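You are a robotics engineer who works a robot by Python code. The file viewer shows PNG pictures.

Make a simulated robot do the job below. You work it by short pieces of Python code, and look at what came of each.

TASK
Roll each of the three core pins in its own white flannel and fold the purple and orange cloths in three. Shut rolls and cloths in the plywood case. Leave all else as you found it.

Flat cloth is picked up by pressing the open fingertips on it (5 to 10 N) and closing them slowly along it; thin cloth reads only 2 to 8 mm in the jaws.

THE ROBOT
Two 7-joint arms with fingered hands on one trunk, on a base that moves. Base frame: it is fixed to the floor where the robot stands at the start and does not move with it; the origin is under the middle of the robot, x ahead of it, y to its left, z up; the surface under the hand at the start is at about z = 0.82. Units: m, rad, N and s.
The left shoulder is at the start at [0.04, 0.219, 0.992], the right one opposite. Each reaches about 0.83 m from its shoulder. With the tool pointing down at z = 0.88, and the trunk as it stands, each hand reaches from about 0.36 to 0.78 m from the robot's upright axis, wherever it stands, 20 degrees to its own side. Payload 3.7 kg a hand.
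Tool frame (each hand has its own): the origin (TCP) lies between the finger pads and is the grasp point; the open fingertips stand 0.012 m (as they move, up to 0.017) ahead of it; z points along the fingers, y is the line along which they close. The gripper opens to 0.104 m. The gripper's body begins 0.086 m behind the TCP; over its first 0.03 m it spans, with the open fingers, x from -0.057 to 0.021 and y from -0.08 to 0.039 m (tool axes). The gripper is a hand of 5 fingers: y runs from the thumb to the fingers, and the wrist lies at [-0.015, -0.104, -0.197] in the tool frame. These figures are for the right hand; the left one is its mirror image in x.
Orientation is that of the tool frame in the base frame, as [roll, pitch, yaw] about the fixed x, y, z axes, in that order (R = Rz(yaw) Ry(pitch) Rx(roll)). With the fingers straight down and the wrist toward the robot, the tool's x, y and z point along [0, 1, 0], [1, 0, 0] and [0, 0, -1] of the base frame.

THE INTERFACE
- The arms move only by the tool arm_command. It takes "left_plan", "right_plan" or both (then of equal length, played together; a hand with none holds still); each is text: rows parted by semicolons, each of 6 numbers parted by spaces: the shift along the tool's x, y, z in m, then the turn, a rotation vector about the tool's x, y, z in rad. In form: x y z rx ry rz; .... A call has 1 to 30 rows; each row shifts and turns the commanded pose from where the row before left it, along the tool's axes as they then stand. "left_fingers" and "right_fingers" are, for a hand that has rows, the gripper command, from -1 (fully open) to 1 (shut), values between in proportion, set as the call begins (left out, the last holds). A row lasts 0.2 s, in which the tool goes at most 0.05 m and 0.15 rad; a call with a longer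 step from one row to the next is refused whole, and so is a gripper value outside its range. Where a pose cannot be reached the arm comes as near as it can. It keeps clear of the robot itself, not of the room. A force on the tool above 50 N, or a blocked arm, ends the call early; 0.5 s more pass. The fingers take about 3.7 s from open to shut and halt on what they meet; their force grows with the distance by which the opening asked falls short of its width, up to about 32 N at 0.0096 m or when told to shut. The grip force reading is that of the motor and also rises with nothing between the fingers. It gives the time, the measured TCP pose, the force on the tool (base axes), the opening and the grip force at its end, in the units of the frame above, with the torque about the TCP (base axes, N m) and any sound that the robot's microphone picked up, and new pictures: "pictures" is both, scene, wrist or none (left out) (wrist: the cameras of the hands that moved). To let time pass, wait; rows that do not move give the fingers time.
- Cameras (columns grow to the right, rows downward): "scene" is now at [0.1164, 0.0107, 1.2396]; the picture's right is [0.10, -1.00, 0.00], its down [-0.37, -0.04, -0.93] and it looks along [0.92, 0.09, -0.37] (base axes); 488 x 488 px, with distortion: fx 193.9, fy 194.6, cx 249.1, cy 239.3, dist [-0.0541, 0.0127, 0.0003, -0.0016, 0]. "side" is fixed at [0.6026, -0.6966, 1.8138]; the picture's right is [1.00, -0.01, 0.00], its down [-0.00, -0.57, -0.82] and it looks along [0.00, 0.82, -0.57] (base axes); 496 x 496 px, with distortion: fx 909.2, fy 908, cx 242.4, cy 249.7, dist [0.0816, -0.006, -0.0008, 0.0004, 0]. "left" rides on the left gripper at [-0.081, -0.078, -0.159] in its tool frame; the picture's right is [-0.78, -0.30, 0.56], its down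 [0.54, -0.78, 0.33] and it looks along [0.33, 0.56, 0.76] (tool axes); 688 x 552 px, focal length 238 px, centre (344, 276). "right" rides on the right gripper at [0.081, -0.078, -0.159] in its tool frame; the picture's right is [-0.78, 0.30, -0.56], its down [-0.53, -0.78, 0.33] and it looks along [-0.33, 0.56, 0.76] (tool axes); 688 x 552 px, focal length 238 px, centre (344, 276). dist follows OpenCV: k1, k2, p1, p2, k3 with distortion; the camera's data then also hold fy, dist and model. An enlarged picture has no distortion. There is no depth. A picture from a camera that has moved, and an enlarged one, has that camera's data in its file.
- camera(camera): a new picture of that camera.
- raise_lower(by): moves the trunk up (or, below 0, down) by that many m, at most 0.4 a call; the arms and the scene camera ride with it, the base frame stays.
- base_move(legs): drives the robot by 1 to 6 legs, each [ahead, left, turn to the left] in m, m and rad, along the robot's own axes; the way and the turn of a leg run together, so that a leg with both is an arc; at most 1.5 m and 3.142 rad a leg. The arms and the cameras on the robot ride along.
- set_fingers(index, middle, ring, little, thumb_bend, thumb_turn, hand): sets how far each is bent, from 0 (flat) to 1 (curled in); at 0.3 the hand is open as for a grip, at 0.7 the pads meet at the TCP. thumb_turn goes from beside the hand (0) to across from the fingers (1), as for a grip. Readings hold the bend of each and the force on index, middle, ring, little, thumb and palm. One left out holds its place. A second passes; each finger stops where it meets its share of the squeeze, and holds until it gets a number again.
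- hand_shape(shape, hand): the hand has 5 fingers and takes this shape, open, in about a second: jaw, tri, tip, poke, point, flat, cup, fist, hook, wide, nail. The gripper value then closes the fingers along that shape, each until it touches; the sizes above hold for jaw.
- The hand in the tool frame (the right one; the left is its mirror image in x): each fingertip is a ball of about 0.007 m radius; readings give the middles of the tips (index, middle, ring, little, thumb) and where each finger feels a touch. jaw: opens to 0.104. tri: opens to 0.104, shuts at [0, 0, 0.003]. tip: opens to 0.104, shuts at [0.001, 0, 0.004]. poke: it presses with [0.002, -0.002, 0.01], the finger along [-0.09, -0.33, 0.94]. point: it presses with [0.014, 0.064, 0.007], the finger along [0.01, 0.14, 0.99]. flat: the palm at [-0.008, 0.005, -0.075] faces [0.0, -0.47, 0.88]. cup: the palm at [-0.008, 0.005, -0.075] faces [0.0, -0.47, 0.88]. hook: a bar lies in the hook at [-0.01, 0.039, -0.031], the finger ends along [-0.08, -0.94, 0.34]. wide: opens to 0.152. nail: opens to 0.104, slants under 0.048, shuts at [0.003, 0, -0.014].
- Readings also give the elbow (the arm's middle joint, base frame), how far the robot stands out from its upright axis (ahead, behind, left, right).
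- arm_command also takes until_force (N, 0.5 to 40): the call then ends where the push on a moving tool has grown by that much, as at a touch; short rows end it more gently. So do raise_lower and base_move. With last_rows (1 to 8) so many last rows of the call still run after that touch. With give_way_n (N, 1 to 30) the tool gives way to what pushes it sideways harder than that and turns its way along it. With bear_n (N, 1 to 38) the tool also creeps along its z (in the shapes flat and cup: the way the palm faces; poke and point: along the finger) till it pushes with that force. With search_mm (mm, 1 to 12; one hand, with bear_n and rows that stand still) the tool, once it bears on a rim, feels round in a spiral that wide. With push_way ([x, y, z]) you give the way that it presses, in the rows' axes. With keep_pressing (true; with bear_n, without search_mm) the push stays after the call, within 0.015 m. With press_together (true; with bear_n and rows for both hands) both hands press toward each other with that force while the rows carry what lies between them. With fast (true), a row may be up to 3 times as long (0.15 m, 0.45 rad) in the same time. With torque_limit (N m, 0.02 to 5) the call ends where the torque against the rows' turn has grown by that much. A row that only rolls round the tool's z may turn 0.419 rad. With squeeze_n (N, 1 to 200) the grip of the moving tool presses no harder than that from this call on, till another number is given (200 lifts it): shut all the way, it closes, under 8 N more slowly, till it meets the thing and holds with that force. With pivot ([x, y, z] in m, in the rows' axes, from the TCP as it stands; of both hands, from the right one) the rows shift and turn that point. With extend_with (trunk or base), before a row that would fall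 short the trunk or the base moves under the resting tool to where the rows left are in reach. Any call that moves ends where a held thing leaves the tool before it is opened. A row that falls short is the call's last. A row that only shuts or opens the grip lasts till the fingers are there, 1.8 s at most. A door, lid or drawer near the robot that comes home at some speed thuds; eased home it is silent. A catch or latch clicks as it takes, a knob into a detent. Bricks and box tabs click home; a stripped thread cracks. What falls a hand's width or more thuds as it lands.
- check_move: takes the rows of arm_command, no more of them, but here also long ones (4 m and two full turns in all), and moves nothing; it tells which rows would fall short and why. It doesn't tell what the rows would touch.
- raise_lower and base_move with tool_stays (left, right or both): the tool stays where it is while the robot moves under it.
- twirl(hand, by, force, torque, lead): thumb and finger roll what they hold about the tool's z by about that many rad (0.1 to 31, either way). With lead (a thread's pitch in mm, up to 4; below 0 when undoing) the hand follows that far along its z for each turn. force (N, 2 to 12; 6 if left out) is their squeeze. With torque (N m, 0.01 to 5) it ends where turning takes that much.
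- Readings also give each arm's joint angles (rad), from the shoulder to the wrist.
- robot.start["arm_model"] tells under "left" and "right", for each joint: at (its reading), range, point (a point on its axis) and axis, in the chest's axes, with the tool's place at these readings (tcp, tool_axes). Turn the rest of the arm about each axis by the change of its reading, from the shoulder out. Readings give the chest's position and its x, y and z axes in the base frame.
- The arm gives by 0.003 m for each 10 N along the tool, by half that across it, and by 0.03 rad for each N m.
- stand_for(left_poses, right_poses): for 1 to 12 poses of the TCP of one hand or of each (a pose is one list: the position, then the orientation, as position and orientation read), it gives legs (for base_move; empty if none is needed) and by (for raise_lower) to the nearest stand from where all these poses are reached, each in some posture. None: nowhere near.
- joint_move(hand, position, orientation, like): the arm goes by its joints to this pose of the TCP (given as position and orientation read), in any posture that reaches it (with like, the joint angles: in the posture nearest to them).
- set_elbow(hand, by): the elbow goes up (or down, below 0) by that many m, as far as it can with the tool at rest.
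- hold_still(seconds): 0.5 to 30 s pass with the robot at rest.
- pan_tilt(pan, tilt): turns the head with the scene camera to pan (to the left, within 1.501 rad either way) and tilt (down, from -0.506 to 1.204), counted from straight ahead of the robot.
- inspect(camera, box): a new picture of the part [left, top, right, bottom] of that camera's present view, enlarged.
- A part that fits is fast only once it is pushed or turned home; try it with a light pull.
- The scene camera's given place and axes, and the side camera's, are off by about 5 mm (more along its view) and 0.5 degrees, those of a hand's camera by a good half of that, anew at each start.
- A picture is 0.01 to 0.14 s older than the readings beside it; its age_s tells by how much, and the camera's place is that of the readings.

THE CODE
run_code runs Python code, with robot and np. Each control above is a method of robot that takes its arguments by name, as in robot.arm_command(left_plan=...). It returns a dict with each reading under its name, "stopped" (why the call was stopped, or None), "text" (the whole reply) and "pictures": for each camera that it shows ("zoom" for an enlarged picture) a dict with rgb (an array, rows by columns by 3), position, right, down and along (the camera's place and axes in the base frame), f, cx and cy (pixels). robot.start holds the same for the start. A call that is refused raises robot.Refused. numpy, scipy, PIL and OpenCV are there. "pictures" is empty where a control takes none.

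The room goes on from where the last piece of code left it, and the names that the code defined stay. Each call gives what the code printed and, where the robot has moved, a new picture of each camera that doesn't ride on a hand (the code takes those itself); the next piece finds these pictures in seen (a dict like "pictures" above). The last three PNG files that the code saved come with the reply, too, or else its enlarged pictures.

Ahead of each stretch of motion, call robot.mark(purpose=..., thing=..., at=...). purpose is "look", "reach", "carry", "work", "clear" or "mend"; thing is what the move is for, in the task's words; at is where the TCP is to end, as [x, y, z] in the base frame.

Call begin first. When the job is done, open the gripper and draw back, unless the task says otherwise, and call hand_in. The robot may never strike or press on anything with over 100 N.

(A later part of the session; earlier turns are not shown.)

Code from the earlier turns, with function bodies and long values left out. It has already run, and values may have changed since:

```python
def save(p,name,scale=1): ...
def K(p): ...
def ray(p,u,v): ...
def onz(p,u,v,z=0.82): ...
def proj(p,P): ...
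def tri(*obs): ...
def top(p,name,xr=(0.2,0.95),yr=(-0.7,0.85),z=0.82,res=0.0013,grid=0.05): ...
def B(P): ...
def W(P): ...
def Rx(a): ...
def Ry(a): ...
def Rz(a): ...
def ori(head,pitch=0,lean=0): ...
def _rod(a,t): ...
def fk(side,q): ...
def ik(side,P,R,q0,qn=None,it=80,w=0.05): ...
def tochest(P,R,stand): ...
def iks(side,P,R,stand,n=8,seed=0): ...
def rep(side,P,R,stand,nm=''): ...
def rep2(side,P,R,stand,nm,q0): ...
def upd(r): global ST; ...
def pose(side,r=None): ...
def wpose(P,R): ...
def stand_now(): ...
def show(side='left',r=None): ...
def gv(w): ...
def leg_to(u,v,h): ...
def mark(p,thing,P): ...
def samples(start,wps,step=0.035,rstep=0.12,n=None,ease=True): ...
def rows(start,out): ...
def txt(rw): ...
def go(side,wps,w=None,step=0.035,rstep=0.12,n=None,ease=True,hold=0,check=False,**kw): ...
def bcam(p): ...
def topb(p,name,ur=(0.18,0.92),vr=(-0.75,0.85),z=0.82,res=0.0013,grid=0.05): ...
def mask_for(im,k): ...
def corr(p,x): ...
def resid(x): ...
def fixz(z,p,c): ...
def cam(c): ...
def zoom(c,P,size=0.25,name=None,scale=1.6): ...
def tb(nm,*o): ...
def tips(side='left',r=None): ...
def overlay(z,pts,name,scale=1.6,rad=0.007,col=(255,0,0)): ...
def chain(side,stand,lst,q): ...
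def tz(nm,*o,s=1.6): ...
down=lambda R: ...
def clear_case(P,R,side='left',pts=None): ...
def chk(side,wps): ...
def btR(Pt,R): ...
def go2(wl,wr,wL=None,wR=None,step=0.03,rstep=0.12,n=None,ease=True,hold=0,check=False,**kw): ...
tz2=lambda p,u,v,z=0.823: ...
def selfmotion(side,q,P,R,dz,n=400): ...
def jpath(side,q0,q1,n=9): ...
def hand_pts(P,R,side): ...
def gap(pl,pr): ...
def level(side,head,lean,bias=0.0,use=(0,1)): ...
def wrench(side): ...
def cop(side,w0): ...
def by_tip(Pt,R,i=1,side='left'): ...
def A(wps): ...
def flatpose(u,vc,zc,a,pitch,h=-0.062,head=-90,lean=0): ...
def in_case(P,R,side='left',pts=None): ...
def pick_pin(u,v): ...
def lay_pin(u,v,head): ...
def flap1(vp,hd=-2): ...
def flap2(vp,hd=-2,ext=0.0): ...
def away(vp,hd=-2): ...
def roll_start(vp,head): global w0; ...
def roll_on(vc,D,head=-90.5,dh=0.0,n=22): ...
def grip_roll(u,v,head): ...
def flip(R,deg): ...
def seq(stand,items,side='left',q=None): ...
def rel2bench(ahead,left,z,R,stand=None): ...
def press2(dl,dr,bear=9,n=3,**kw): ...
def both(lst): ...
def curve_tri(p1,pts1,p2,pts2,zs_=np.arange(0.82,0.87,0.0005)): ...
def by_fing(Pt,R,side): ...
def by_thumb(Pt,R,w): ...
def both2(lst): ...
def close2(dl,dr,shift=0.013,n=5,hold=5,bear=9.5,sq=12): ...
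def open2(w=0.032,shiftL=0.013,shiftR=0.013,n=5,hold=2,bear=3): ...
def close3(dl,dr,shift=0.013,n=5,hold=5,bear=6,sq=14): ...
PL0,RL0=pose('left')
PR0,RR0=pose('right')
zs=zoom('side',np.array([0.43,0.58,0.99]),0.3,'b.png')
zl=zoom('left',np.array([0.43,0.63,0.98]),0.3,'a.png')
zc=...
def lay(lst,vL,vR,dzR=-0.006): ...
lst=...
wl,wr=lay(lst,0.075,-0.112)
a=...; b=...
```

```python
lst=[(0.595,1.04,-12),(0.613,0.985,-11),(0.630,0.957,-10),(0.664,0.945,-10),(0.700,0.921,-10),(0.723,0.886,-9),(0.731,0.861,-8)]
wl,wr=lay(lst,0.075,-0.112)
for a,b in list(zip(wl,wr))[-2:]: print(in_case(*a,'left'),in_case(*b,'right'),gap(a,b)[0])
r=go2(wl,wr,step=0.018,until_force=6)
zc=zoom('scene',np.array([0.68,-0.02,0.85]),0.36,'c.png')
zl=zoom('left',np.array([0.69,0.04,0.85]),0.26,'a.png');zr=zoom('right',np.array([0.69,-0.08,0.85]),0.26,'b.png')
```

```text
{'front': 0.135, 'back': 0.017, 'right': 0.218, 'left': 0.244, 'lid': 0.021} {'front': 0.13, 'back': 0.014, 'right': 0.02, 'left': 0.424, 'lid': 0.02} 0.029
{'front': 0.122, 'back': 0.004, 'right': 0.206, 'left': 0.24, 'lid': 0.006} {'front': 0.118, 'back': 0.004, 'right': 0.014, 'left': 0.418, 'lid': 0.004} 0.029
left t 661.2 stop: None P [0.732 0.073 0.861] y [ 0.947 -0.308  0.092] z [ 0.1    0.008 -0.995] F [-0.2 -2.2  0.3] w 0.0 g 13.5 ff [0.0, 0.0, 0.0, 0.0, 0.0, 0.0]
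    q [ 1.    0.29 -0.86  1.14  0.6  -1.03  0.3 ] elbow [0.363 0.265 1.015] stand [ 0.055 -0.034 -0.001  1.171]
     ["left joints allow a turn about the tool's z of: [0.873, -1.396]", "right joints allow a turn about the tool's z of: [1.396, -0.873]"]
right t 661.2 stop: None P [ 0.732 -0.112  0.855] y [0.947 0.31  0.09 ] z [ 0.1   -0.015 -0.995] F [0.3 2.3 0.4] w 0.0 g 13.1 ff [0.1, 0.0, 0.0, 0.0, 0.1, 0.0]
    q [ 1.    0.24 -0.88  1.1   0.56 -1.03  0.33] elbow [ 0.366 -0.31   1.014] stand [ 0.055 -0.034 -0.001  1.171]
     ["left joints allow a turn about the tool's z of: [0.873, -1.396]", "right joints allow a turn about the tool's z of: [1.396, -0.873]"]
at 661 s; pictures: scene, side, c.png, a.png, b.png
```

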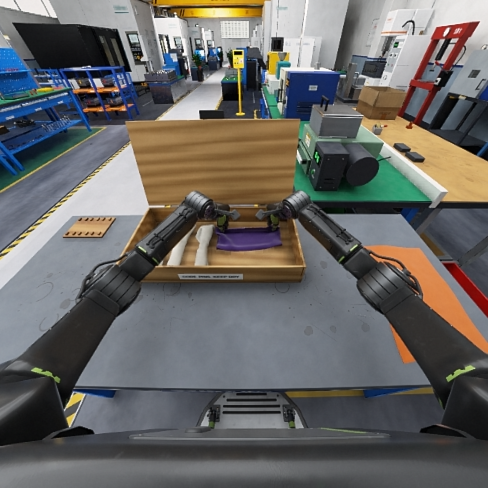

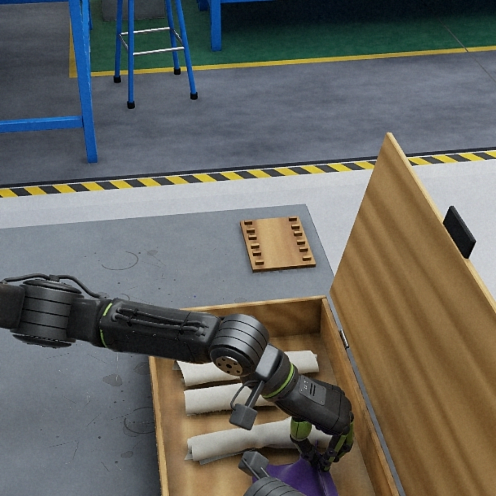

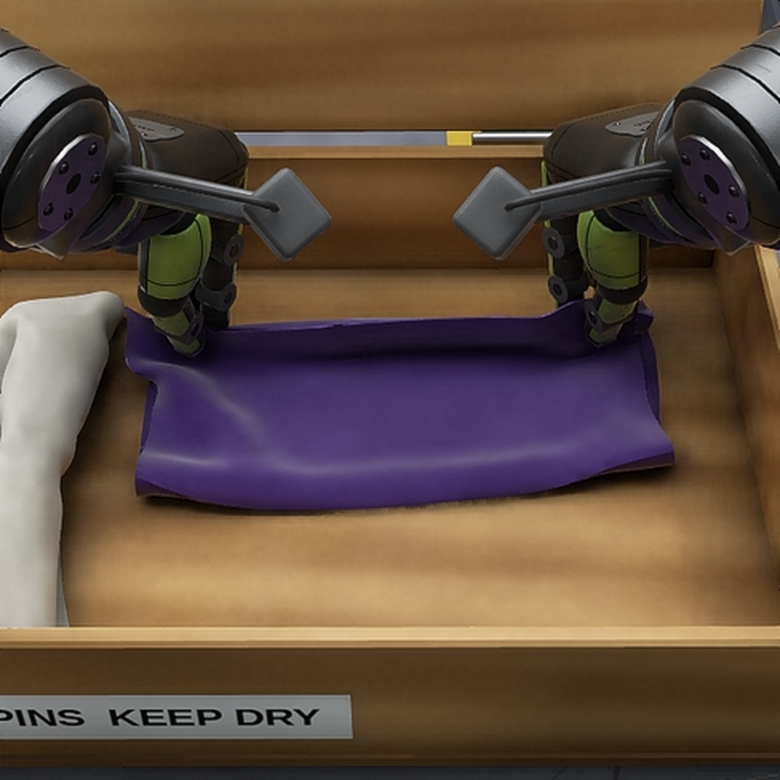

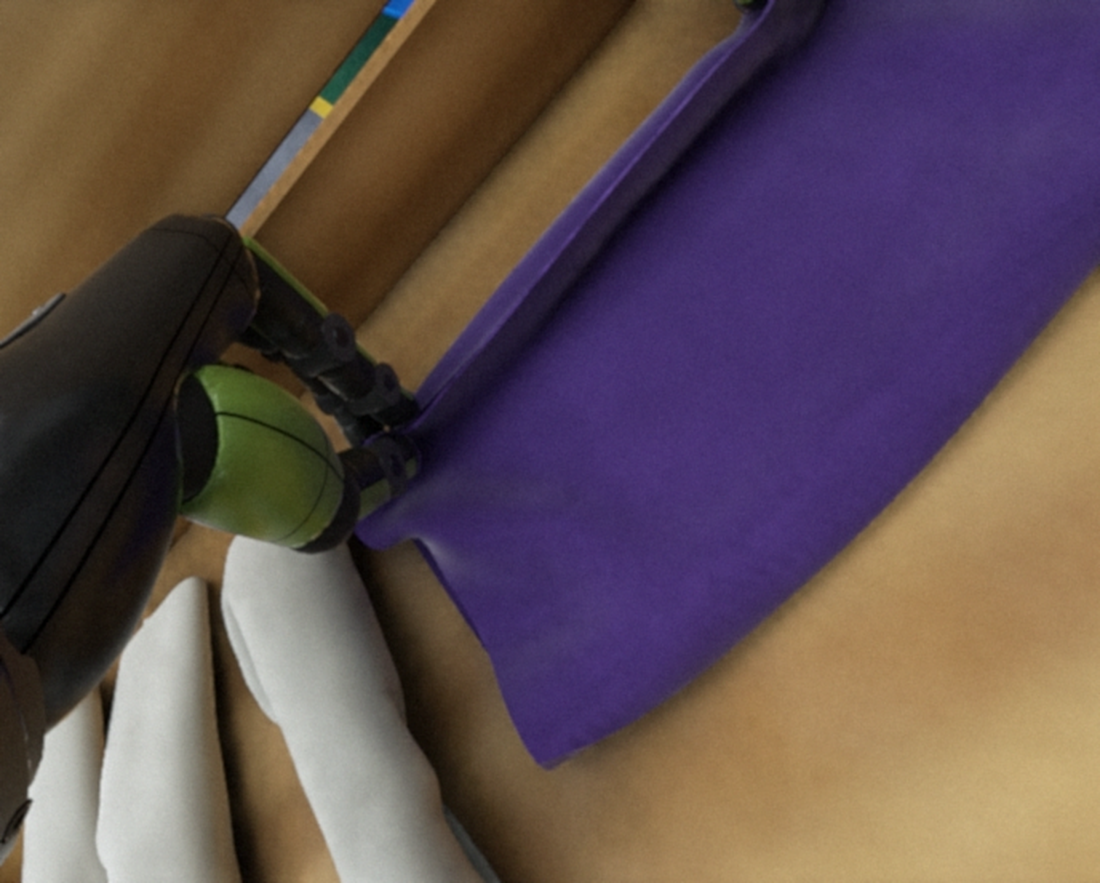

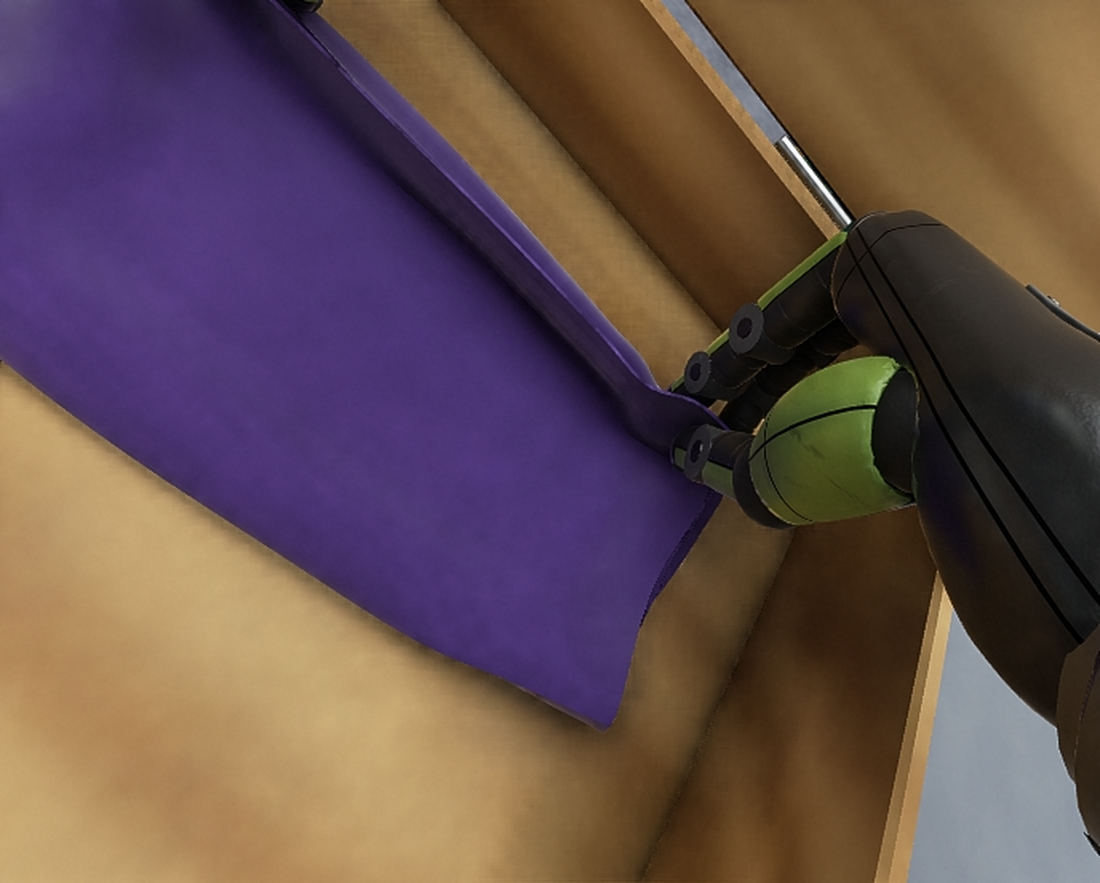

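```python
mark('clear','folded purple cloth',np.array([0.68,0.07,0.96]))
wl,wr=lay([(0.729,0.859,-8)],0.074,-0.111)
r=go2(wl,wr,wL=0.018,wR=0.018,n=2,hold=3,ease=False)
wl,wr=lay([(0.731,0.885,-9),(0.722,0.925,-10),(0.68,0.965,-10)],0.075,-0.112)
r=go2(wl,wr,step=0.02)
zc=zoom('scene',np.array([0.68,-0.02,0.85]),0.36,'c.png')
zl=zoom('left',np.array([0.70,0.0,0.85]),0.3,'a.png');zr=zoom('right',np.array([0.70,-0.04,0.85]),0.3,'b.png')
```

```text
left t 662.7 stop: None P [0.729 0.074 0.859] y [ 0.947 -0.308  0.092] z [ 0.1    0.01  -0.995] F [-0.1  0.3  0. ] w 0.0163 g 0.2 ff [0.1, 0.0, 0.0, 0.0, 0.0, 0.1]
    q [ 0.98  0.3  -0.86  1.16  0.6  -1.04  0.31] elbow [0.36  0.268 1.012] stand [ 0.055 -0.034 -0.001  1.171]
     ["left joints allow a turn about the tool's z of: [0.873, -1.396]", "right joints allow a turn about the tool's z of: [1.396, -0.873]"]
right t 662.7 stop: None P [ 0.729 -0.112  0.853] y [0.948 0.308 0.08 ] z [ 0.09  -0.017 -0.996] F [0.3 0.1 0.2] w 0.0203 g 0.0 ff [0.0, 0.0, 0.0, 0.1, 0.0, 0.1]
    q [ 1.01  0.25 -0.92  1.11  0.58 -1.03  0.36] elbow [ 0.367 -0.313  1.016] stand [ 0.055 -0.034 -0.001  1.171]
     ["left joints allow a turn about the tool's z of: [0.873, -1.396]", "right joints allow a turn about the tool's z of: [1.396, -0.873]"]
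left t 665.6 stop: None P [0.679 0.075 0.965] y [ 0.941 -0.315  0.122] z [ 0.133  0.015 -0.991] F [-0.2  0.2  0.1] w 0.0163 g 0.0 ff [0.0, 0.0, 0.0, 0.0, 0.1, 0.0]
    q [ 1.05  0.42 -0.83  1.55  0.64 -1.34  0.44] elbow [0.36  0.305 1.036] stand [ 0.055 -0.034 -0.001  1.171]
     ["left joints allow a turn about the tool's z of: [1.571, -1.396]", "right joints allow a turn about the tool's z of: [1.92, -1.571]"]
right t 665.6 stop: None P [ 0.68  -0.112  0.961] y [0.941 0.316 0.12 ] z [ 0.132 -0.016 -0.991] F [0.2 0.4 0.2] w 0.0203 g 0.1 ff [0.0, 0.0, 0.0, 0.0, 0.0, 0.0]
    q [ 1.06  0.37 -0.86  1.52  0.6  -1.34  0.47] elbow [ 0.366 -0.35   1.034] stand [ 0.055 -0.034 -0.001  1.171]
     ["left joints allow a turn about the tool's z of: [1.571, -1.396]", "right joints allow a turn about the tool's z of: [1.92, -1.571]"]
at 666 s; pictures: scene, side, c.png, a.png, b.png
```

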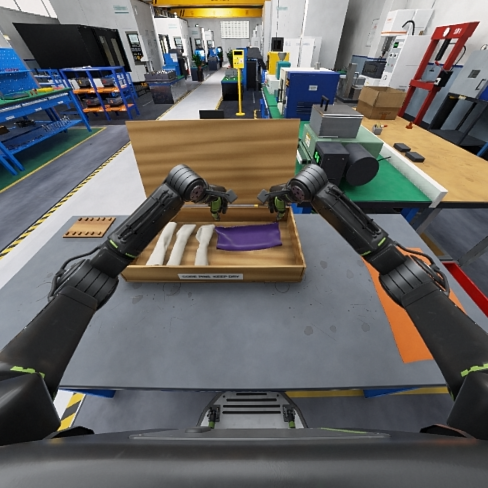

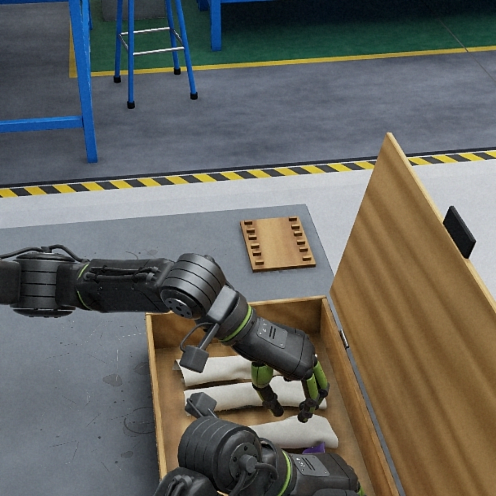

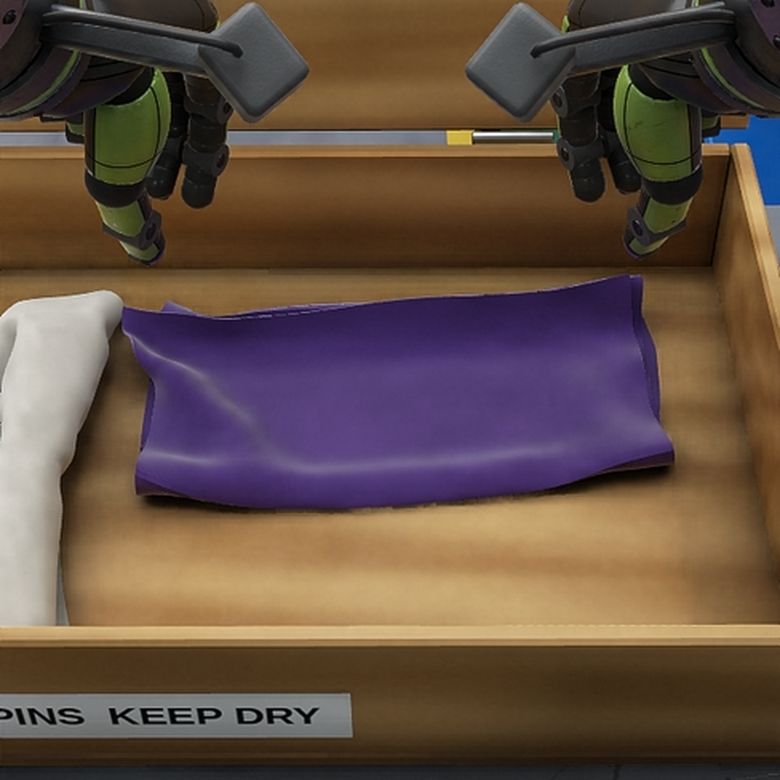

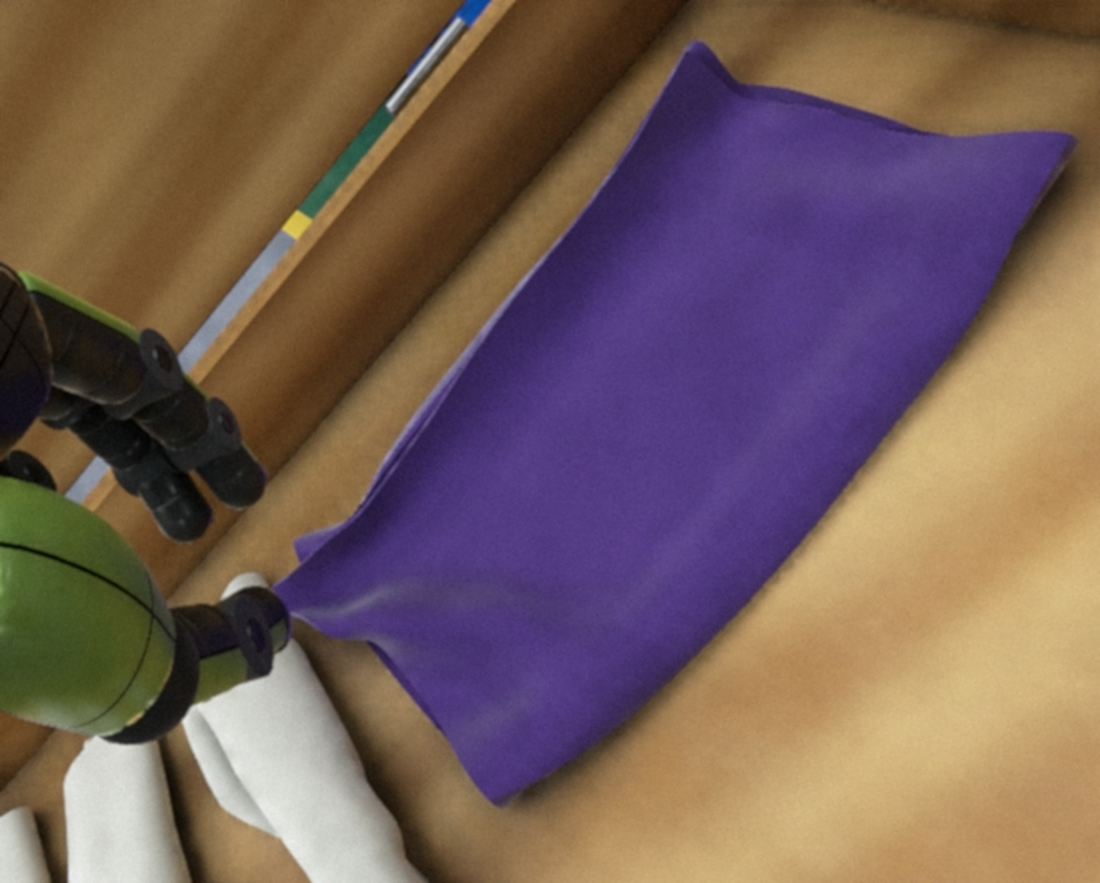

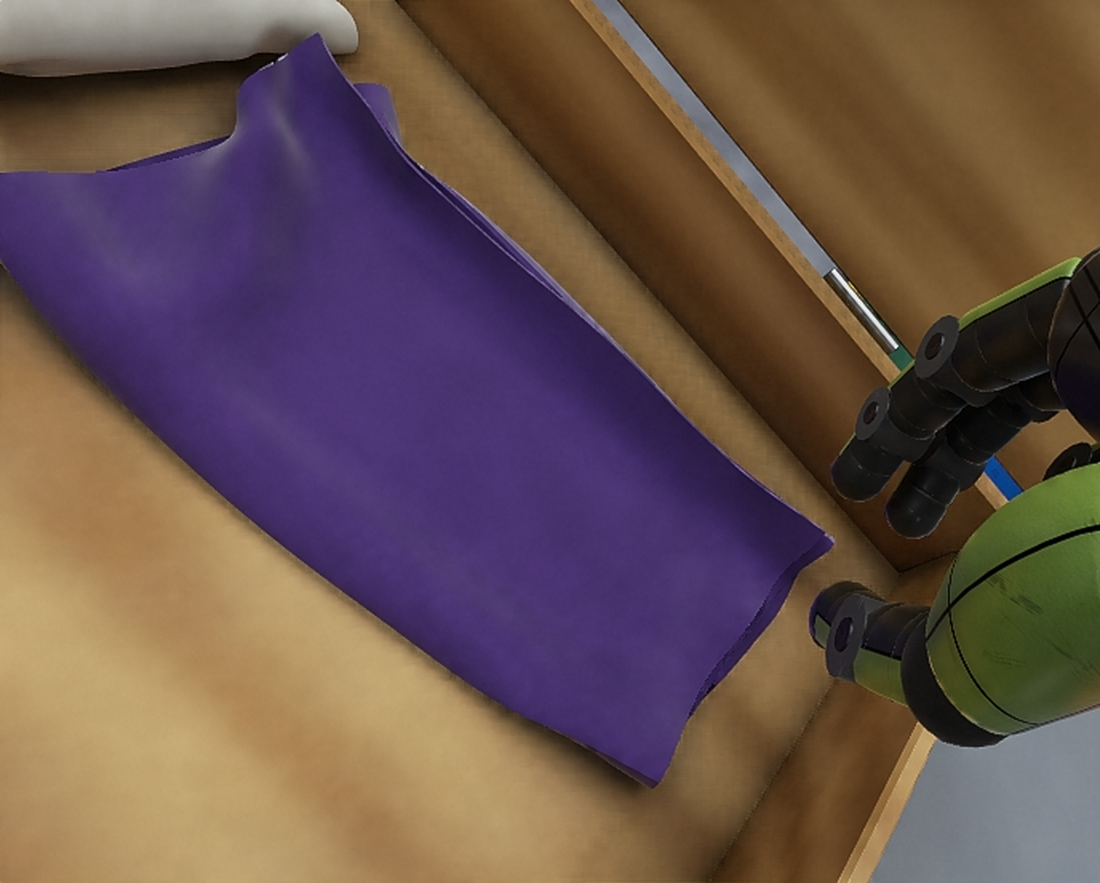

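```python
tz('farL top corner',(zc,124,308),(zl,272,587),(zr,319,34))
tz('farR corner',(zc,636,276),(zl,697,42),(zr,832,540))
tz('nearL',(zc,138,492),(zl,500,803))
tz('nearR',(zc,673,463),(zl,1075,140),(zr,655,786))
tz('crease1 L',(zc,166,303),(zl,296,545),(zr,385,86))
topb(zc,'a.png',(0.48,0.82),(-0.22,0.18),0.84,0.0005,0.02)
zo=zoom('scene',np.array([0.46,-0.55,0.824]),0.55)
topb(zo,'b.png',(0.2,0.72),(-0.76,-0.36),0.823,0.0007,0.02)
```

```text
farL top corner [0.737 0.111 0.856] [0.0024, 0.0032, 0.0021]
farR corner [ 0.754 -0.138  0.861] [0.0027, 0.0046, 0.0021]
nearL [0.638 0.097 0.831] [0.0013, 0.0013]
nearR [ 0.651 -0.148  0.839] [0.0032, 0.0052, 0.0022]
crease1 L [0.749 0.094 0.848] [0.0021, 0.002, 0.0014]
at 666 s; pictures: a.png, b.png
```

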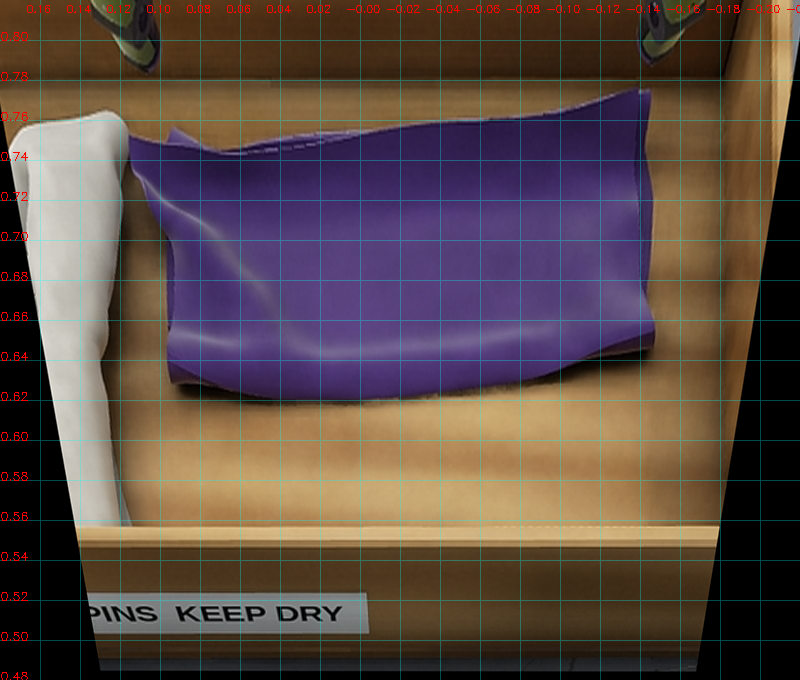

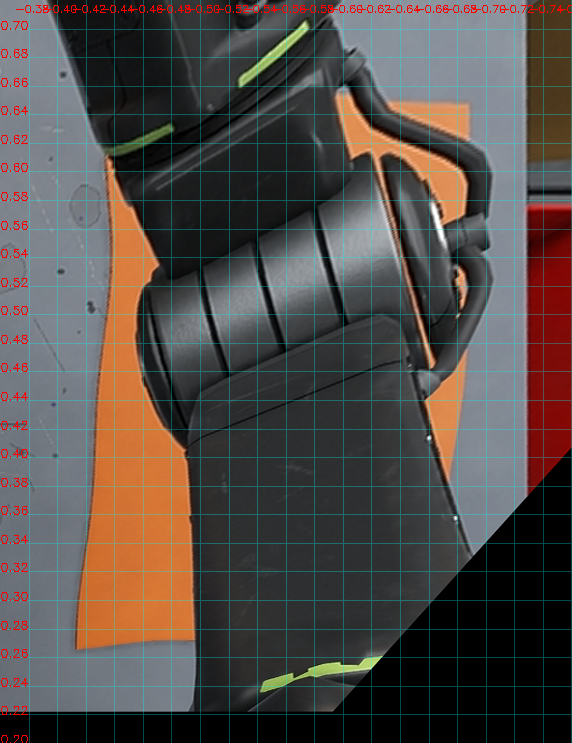

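```python
mark('reach','orange cloth',np.array([0.635,-0.465,0.84]))
r=upd(robot.base_move(legs=[leg_to(-0.042,-0.527,-0.05)]));print(r['stopped'],stand_now());show('left');show('right')
zc=zoom('scene',np.array([0.42,-0.55,0.824]),0.52)
pl=cam('left');pr=cam('right')
topb(zc,'a.png',(0.22,0.72),(-0.74,-0.37),0.823,0.0006,0.02)
topb(pl,'b.png',(0.22,0.72),(-0.74,-0.37),0.827,0.0006,0.02)
topb(pr,'c.png',(0.22,0.72),(-0.74,-0.37),0.821,0.0006,0.02)
```

```text
None (np.float64(-0.0418418385913277), np.float64(-0.5225377312149786), -0.05099999999999999, 1.1705)
left t 669.1 stop: None P [ 0.586 -0.453  0.966] y [ 0.924 -0.362  0.121] z [ 0.134  0.009 -0.991] F [-0.3  0.   0.1] w 0.0163 g 0.1 ff [0.1, 0.1, 0.0, 0.0, 0.0, 0.0]
    q [ 1.05  0.42 -0.83  1.55  0.64 -1.34  0.44] elbow [ 0.279 -0.207  1.036] stand [-0.042 -0.523 -0.051  1.17 ]
right t 669.1 stop: None P [ 0.577 -0.64   0.961] y [0.955 0.269 0.122] z [ 0.133 -0.022 -0.991] F [0.4 0.4 0. ] w 0.0203 g 0.0 ff [0.1, 0.0, 0.0, 0.0, 0.0, 0.0]
    q [ 1.06  0.37 -0.86  1.52  0.6  -1.34  0.47] elbow [ 0.252 -0.86   1.034] stand [-0.042 -0.523 -0.051  1.17 ]
at 669 s; pictures: scene, side, a.png, b.png, c.png
```

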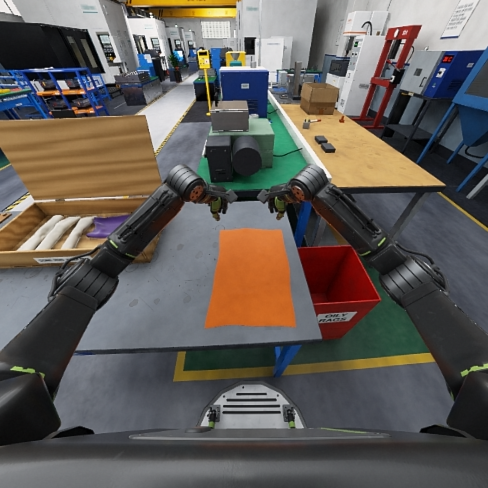

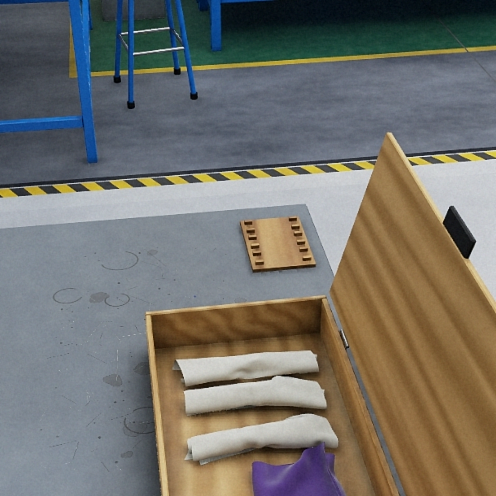

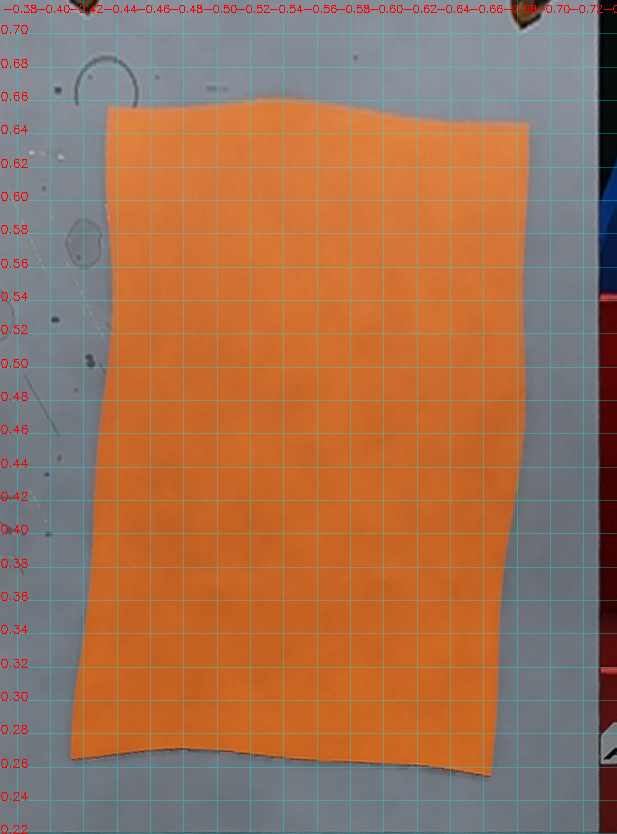

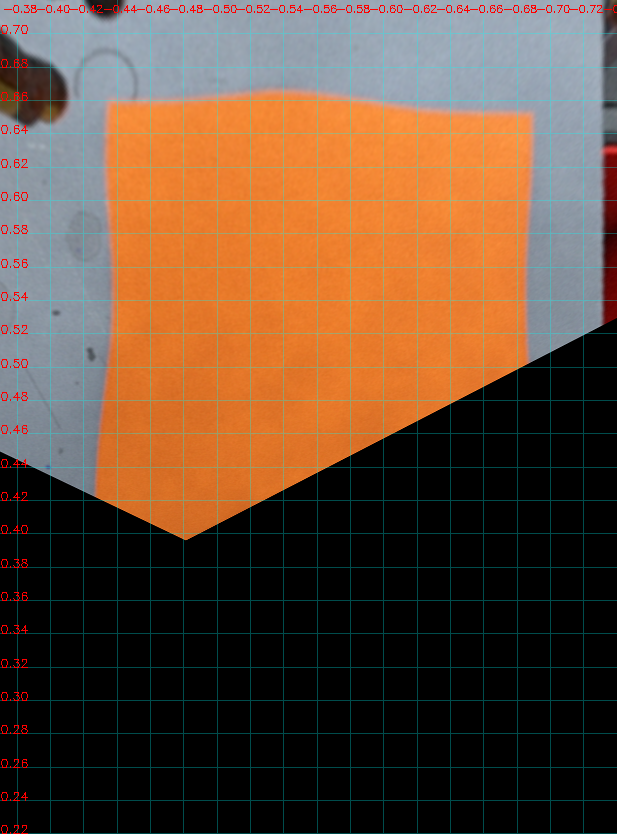

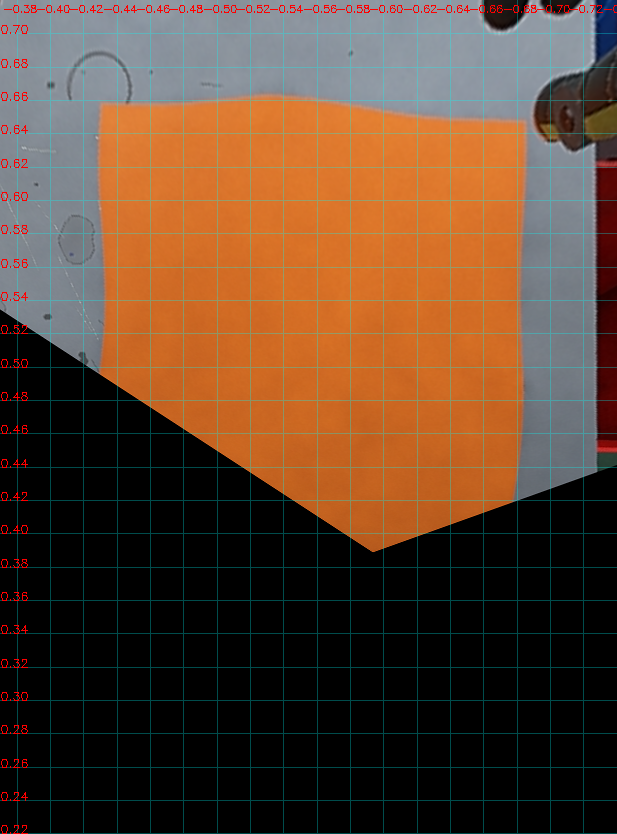

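```python
HD=-2.9
def flip(R,deg): return Rz(np.radians(HD))@Ry(np.radians(deg))@Rz(np.radians(-HD))@R
RL=ori(-20+HD,-0.3);RR=ori(20+HD,0.65)
PL=np.array([0.635,-0.460,0.844]);PR=np.array([0.625,-0.659,0.838])
mark('reach','orange cloth far corners',PL)
r=go2([(PL+[-0.012,0,0.045],RL),(PL,RL)],[(PR+[-0.012,0,0.045],RR),(PR,RR)],wL=0.022,wR=0.022,step=0.028,squeeze_n=200)
wl0=wrench('left');wr0=wrench('right')
r=go2([(PL-[0,0,0.011],RL)],[(PR-[0,0,0.011],RR)],n=3,ease=False,until_force=2.5)
r=press2(0,0,bear=9,n=4)
print(tips('left').round(4),tips('right').round(4))
zl=zoom('left',PL-[0,0,0.018],0.14,'a.png');zr=zoom('right',PR-[0,0,0.018],0.14,'b.png')
```

```text
left t 670.9 stop: None P [ 0.635 -0.46   0.843] y [ 0.92  -0.391  0.009] z [ 0.007 -0.005 -1.   ] F [-0.4  0.1 -0.1] w 0.0196 g 0.1 ff [0.1, 0.0, 0.1, 0.0, 0.0, 0.0]
    q [ 1.02  0.25 -0.86  1.01  0.71 -1.05  0.19] elbow [ 0.285 -0.26   1.02 ] stand [-0.042 -0.523 -0.051  1.17 ]
     ["left joints allow a turn about the tool's z of: [0.698, -1.222]", "right joints allow a turn about the tool's z of: [1.222, -0.698]"]
right t 670.9 stop: None P [ 0.625 -0.659  0.837] y [ 0.956  0.294 -0.016] z [-0.014 -0.006 -1.   ] F [0.  0.  0.6] w 0.0225 g 0.0 ff [0.1, 0.1, 0.0, 0.0, 0.0, 0.0]
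    q [ 1.03  0.23 -0.86  0.97  0.71 -1.05  0.18] elbow [ 0.26  -0.818  1.021] stand [-0.042 -0.523 -0.051  1.17 ]
     ["left joints allow a turn about the tool's z of: [0.698, -1.222]", "right joints allow a turn about the tool's z of: [1.222, -0.698]"]
left t 672.1 stop: stopped in row 3 (left hand): the force on the tool changed by as much as was asked; the commanded pose now lies on the row's line, as far along as the tool got P [ 0.635 -0.461  0.839] y [ 0.921 -0.389  0.011] z [ 0.009 -0.006 -1.   ] F [-0.3 -0.3  0.3] w 0.0234 g 0.0 ff [0.0, 0.0, 0.0, 0.1, 0.0, 0.0]
    q [ 1.01  0.25 -0.86  1.    0.7  -1.03  0.19] elbow [ 0.284 -0.261  1.018] stand [-0.042 -0.523 -0.051  1.17 ]
     ["left joints allow a turn about the tool's z of: [0.698, -1.222]", "right joints allow a turn about the tool's z of: [1.222, -0.698]", "stopped in row 3 (left hand): the force on the tool changed by as much as was asked; the commanded pose now lies on the row's line, as far along as the tool got"]
right t 672.1 stop: stopped in row 3 (left hand): the force on the tool changed by as much as was asked; the commanded pose now lies on the row's line, as far along as the tool got P [ 0.625 -0.659  0.832] y [ 0.956  0.294 -0.012] z [-0.011 -0.003 -1.   ] F [ 0.1 -0.3  0.4] w 0.0232 g 0.0 ff [0.0, 0.0, 0.1, 0.0, 0.0, 0.0]
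    q [ 1.02  0.22 -0.86  0.96  0.71 -1.03  0.18] elbow [ 0.259 -0.818  1.019] stand [-0.042 -0.523 -0.051  1.17 ]
     ["left joints allow a turn about the tool's z of: [0.698, -1.222]", "right joints allow a turn about the tool's z of: [1.222, -0.698]", "stopped in row 3 (left hand): the force on the tool changed by as much as was asked; the commanded pose now lies on the row's line, as far along as the tool got"]
left t 673.6 stop: None P [ 0.636 -0.461  0.839] y [ 0.921 -0.389  0.007] z [ 0.006 -0.003 -1.   ] F [-1.5 -0.3 10.5] w 0.0204 g 0.1 ff [0.0, 0.1, 0.0, 0.1, 0.0, 0.0]
    q [ 1.02  0.23 -0.86  0.97  0.71 -1.03  0.17] elbow [ 0.287 -0.265  1.02 ] stand [-0.042 -0.523 -0.051  1.171]
     ["left joints allow a turn about the tool's z of: [0.698, -1.222]", "right joints allow a turn about the tool's z of: [1.222, -0.524]"]
right t 673.6 stop: None P [ 0.626 -0.658  0.831] y [ 0.956  0.294 -0.005] z [-0.005  0.001 -1.   ] F [-1.4 -0.3 10.3] w 0.0187 g 0.1 ff [0.0, 0.0, 0.0, 0.1, 0.0, 0.0]
    q [ 1.03  0.22 -0.86  0.93  0.71 -1.02  0.16] elbow [ 0.26  -0.814  1.02 ] stand [-0.042 -0.523 -0.051  1.171]
     ["left joints allow a turn about the tool's z of: [0.698, -1.222]", "right joints allow a turn about the tool's z of: [1.222, -0.524]"]
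('F', array([-1.1, -0.4, 10.6]), 'cop(tool x,y)', array([-0.002, -0.012])) ('F', array([-1.4, -0.3,  9.7]), 'cop(tool x,y)', array([ 0.005, -0.   ]))
[[ 0.649 -0.475  0.834]
 [ 0.656 -0.459  0.836]
 [ 0.638 -0.434  0.894]
 [ 0.642 -0.424  0.9  ]
 [ 0.619 -0.454  0.836]] [[ 0.64  -0.644  0.828]
 [ 0.645 -0.661  0.828]
 [ 0.627 -0.684  0.886]
 [ 0.628 -0.696  0.893]
 [ 0.608 -0.664  0.829]]
at 674 s; pictures: scene, side, a.png, b.png
```

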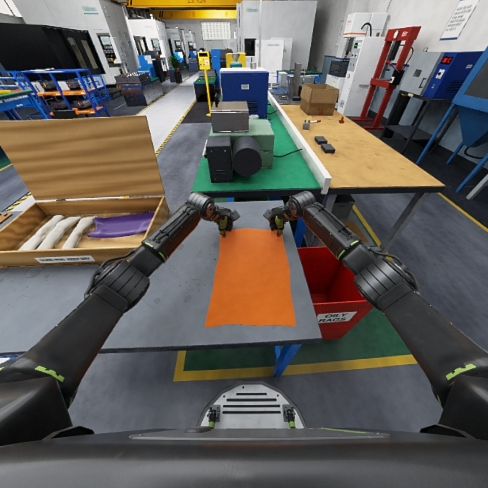

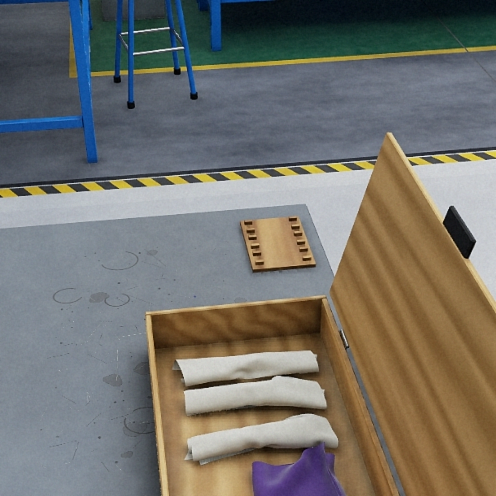

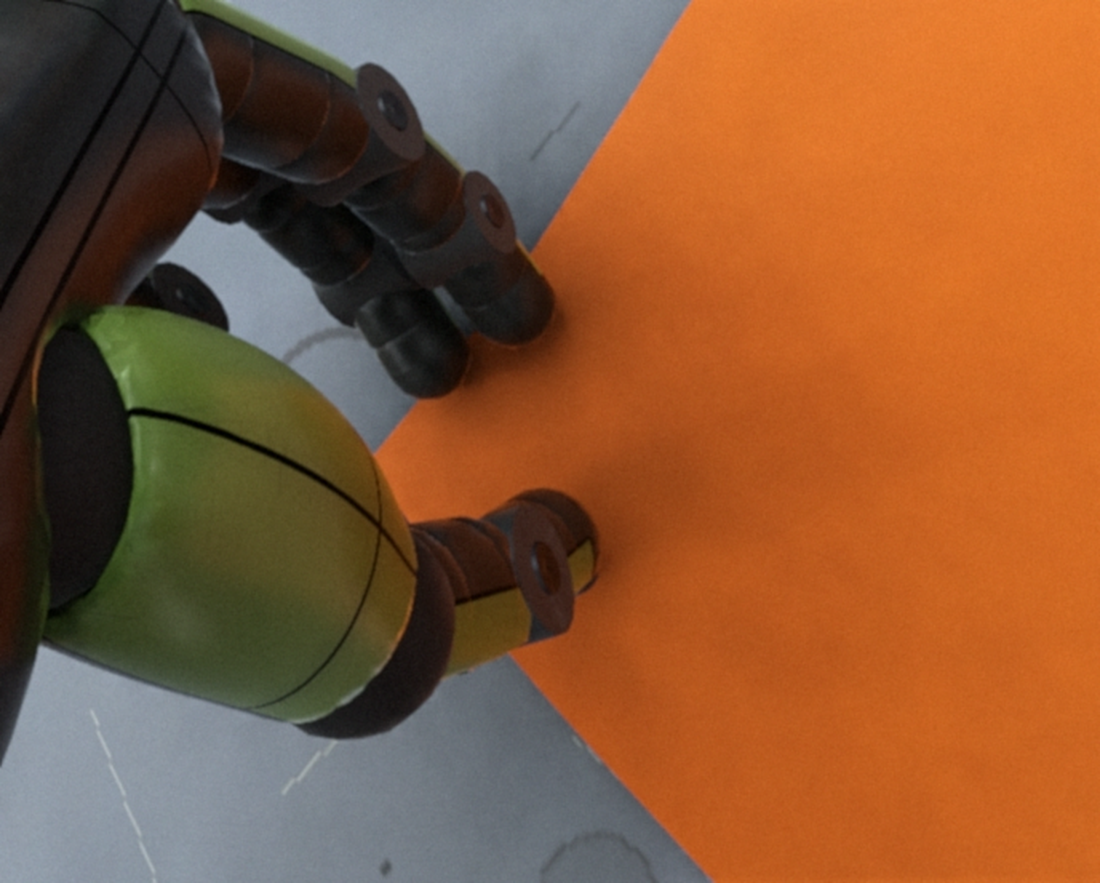

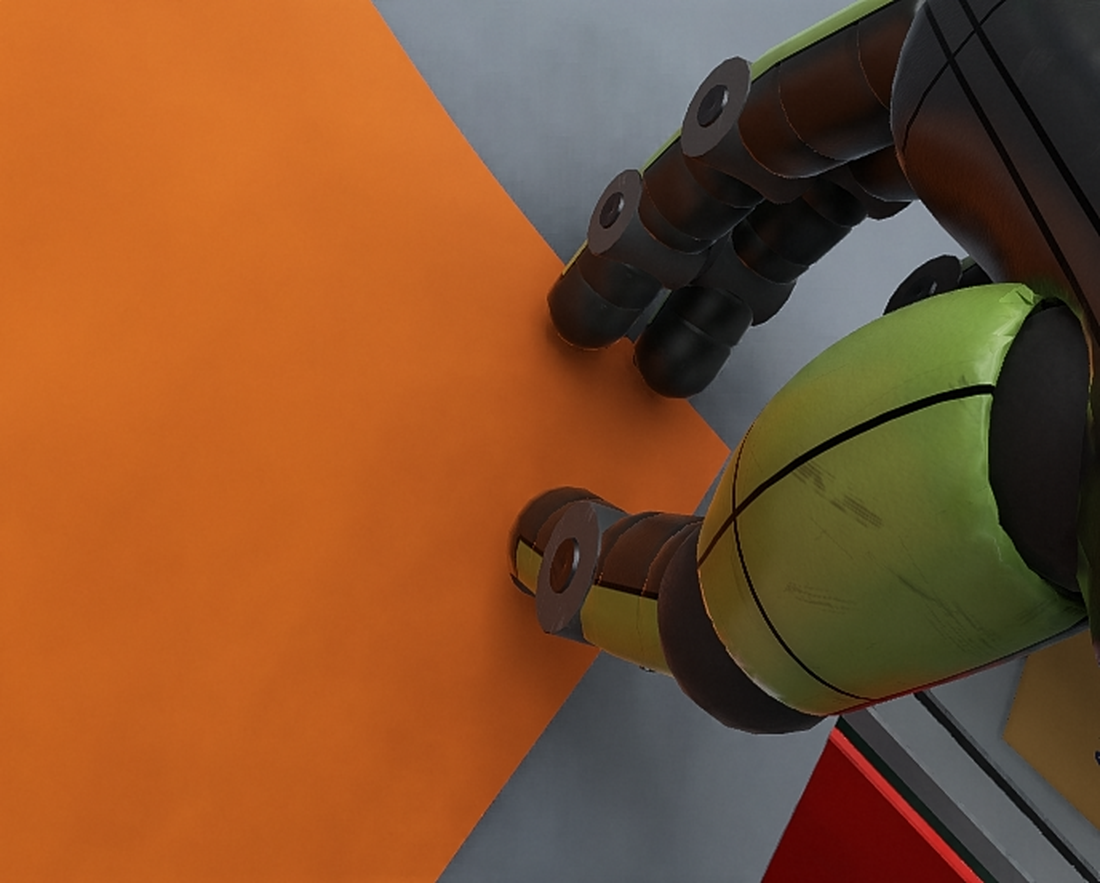

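```python
mark('work','orange cloth, far third',np.array([0.47,-0.452,0.858]))
r=press2(0.25,0.0,bear=9.5,n=8,left_fingers=1,right_fingers=1,squeeze_n=10)
print(tips('left').round(4),tips('right').round(4))
zc=zoom('scene',np.array([0.42,-0.55,0.824]),0.52)
topb(zc,'c.png',(0.22,0.72),(-0.74,-0.37),0.823,0.0006,0.02)
PL0,RL0=pose('left');PR0,RR0=pose('right')
ax=Rz(np.radians(HD))@np.array([1.,0,0]);lat=Rz(np.radians(HD))@np.array([0,1.,0])
def both3(lst):
    return [(PL0+ax*sl+lat*dv+[0,0,dz],flip(RL0,a)) for sl,sr,dz,a,dv in lst],[(PR0+ax*sr-lat*dv+[0,0,dz],flip(RR0,a)) for sl,sr,dz,a,dv in lst]
wl,wr=both3([(-0.004,-0.004,0.022,-6,0),(-0.018,-0.018,0.048,-14,0)])
r=go2(wl,wr,step=0.014,ease=False)
zl=zoom('left',pose('left')[0]-[0,0.04,0.02],0.22,'a.png');zr=zoom('right',pose('right')[0]-[0,-0.04,0.02],0.22,'b.png')
```

```text
left t 675.9 stop: None P [ 0.637 -0.462  0.838] y [ 0.921 -0.389  0.013] z [ 0.011 -0.007 -1.   ] F [ 0.2 -1.2  7.7] w 0.0 g 9.9 ff [0.0, 0.0, 0.0, 0.0, 0.1, 0.0]
    q [ 1.02  0.23 -0.85  0.97  0.7  -1.02  0.18] elbow [ 0.286 -0.265  1.019] stand [-0.042 -0.523 -0.051  1.171]
     ["left joints allow a turn about the tool's z of: [0.698, -1.222]", "right joints allow a turn about the tool's z of: [1.222, -0.524]"]
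right t 675.9 stop: None P [ 0.627 -0.658  0.832] y [ 0.956  0.294 -0.005] z [-0.004 -0.001 -1.   ] F [-0.2  0.5  9. ] w 0.0 g 9.5 ff [0.0, 0.0, 0.1, 0.0, 0.0, 0.0]
    q [ 1.03  0.22 -0.86  0.94  0.71 -1.02  0.17] elbow [ 0.26  -0.815  1.02 ] stand [-0.042 -0.523 -0.051  1.171]
     ["left joints allow a turn about the tool's z of: [0.698, -1.222]", "right joints allow a turn about the tool's z of: [1.222, -0.524]"]
('F', array([ 0.6, -1.3,  7.8]), 'cop(tool x,y)', array([-0.011,  0.006])) ('F', array([-0.2,  0.5,  8.4]), 'cop(tool x,y)', array([0.001, 0.002]))
[[ 0.64  -0.472  0.835]
 [ 0.643 -0.453  0.834]
 [ 0.639 -0.436  0.901]
 [ 0.644 -0.426  0.906]
 [ 0.634 -0.463  0.836]] [[ 0.627 -0.648  0.827]
 [ 0.636 -0.663  0.827]
 [ 0.628 -0.683  0.895]
 [ 0.631 -0.694  0.901]
 [ 0.618 -0.66   0.828]]
left t 677.3 stop: None P [ 0.618 -0.46   0.879] y [ 0.895 -0.386  0.223] z [ 0.238 -0.01  -0.971] F [-0.1  0.7  0.3] w 0.0 g 2.8 ff [0.0, 0.0, 0.1, 0.0, 0.0, 0.0]
    q [ 0.9   0.38 -0.85  1.4   0.48 -1.02  0.39] elbow [ 0.258 -0.22   0.994] stand [-0.042 -0.523 -0.051  1.171]
     ["left joints allow a turn about the tool's z of: [1.396, -1.92]", "right joints allow a turn about the tool's z of: [1.92, -1.396]"]
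right t 677.3 stop: None P [ 0.608 -0.658  0.873] y [0.931 0.291 0.222] z [ 0.236 -0.015 -0.972] F [0.7 1.  0. ] w 0.0 g 10.1 ff [0.1, 0.0, 0.1, 0.0, 0.0, 0.0]
    q [ 0.89  0.37 -0.85  1.39  0.47 -1.    0.39] elbow [ 0.225 -0.86   0.992] stand [-0.042 -0.523 -0.051  1.171]
     ["left joints allow a turn about the tool's z of: [1.396, -1.92]", "right joints allow a turn about the tool's z of: [1.92, -1.396]"]
at 677 s; pictures: scene, side, c.png, a.png, b.png
```

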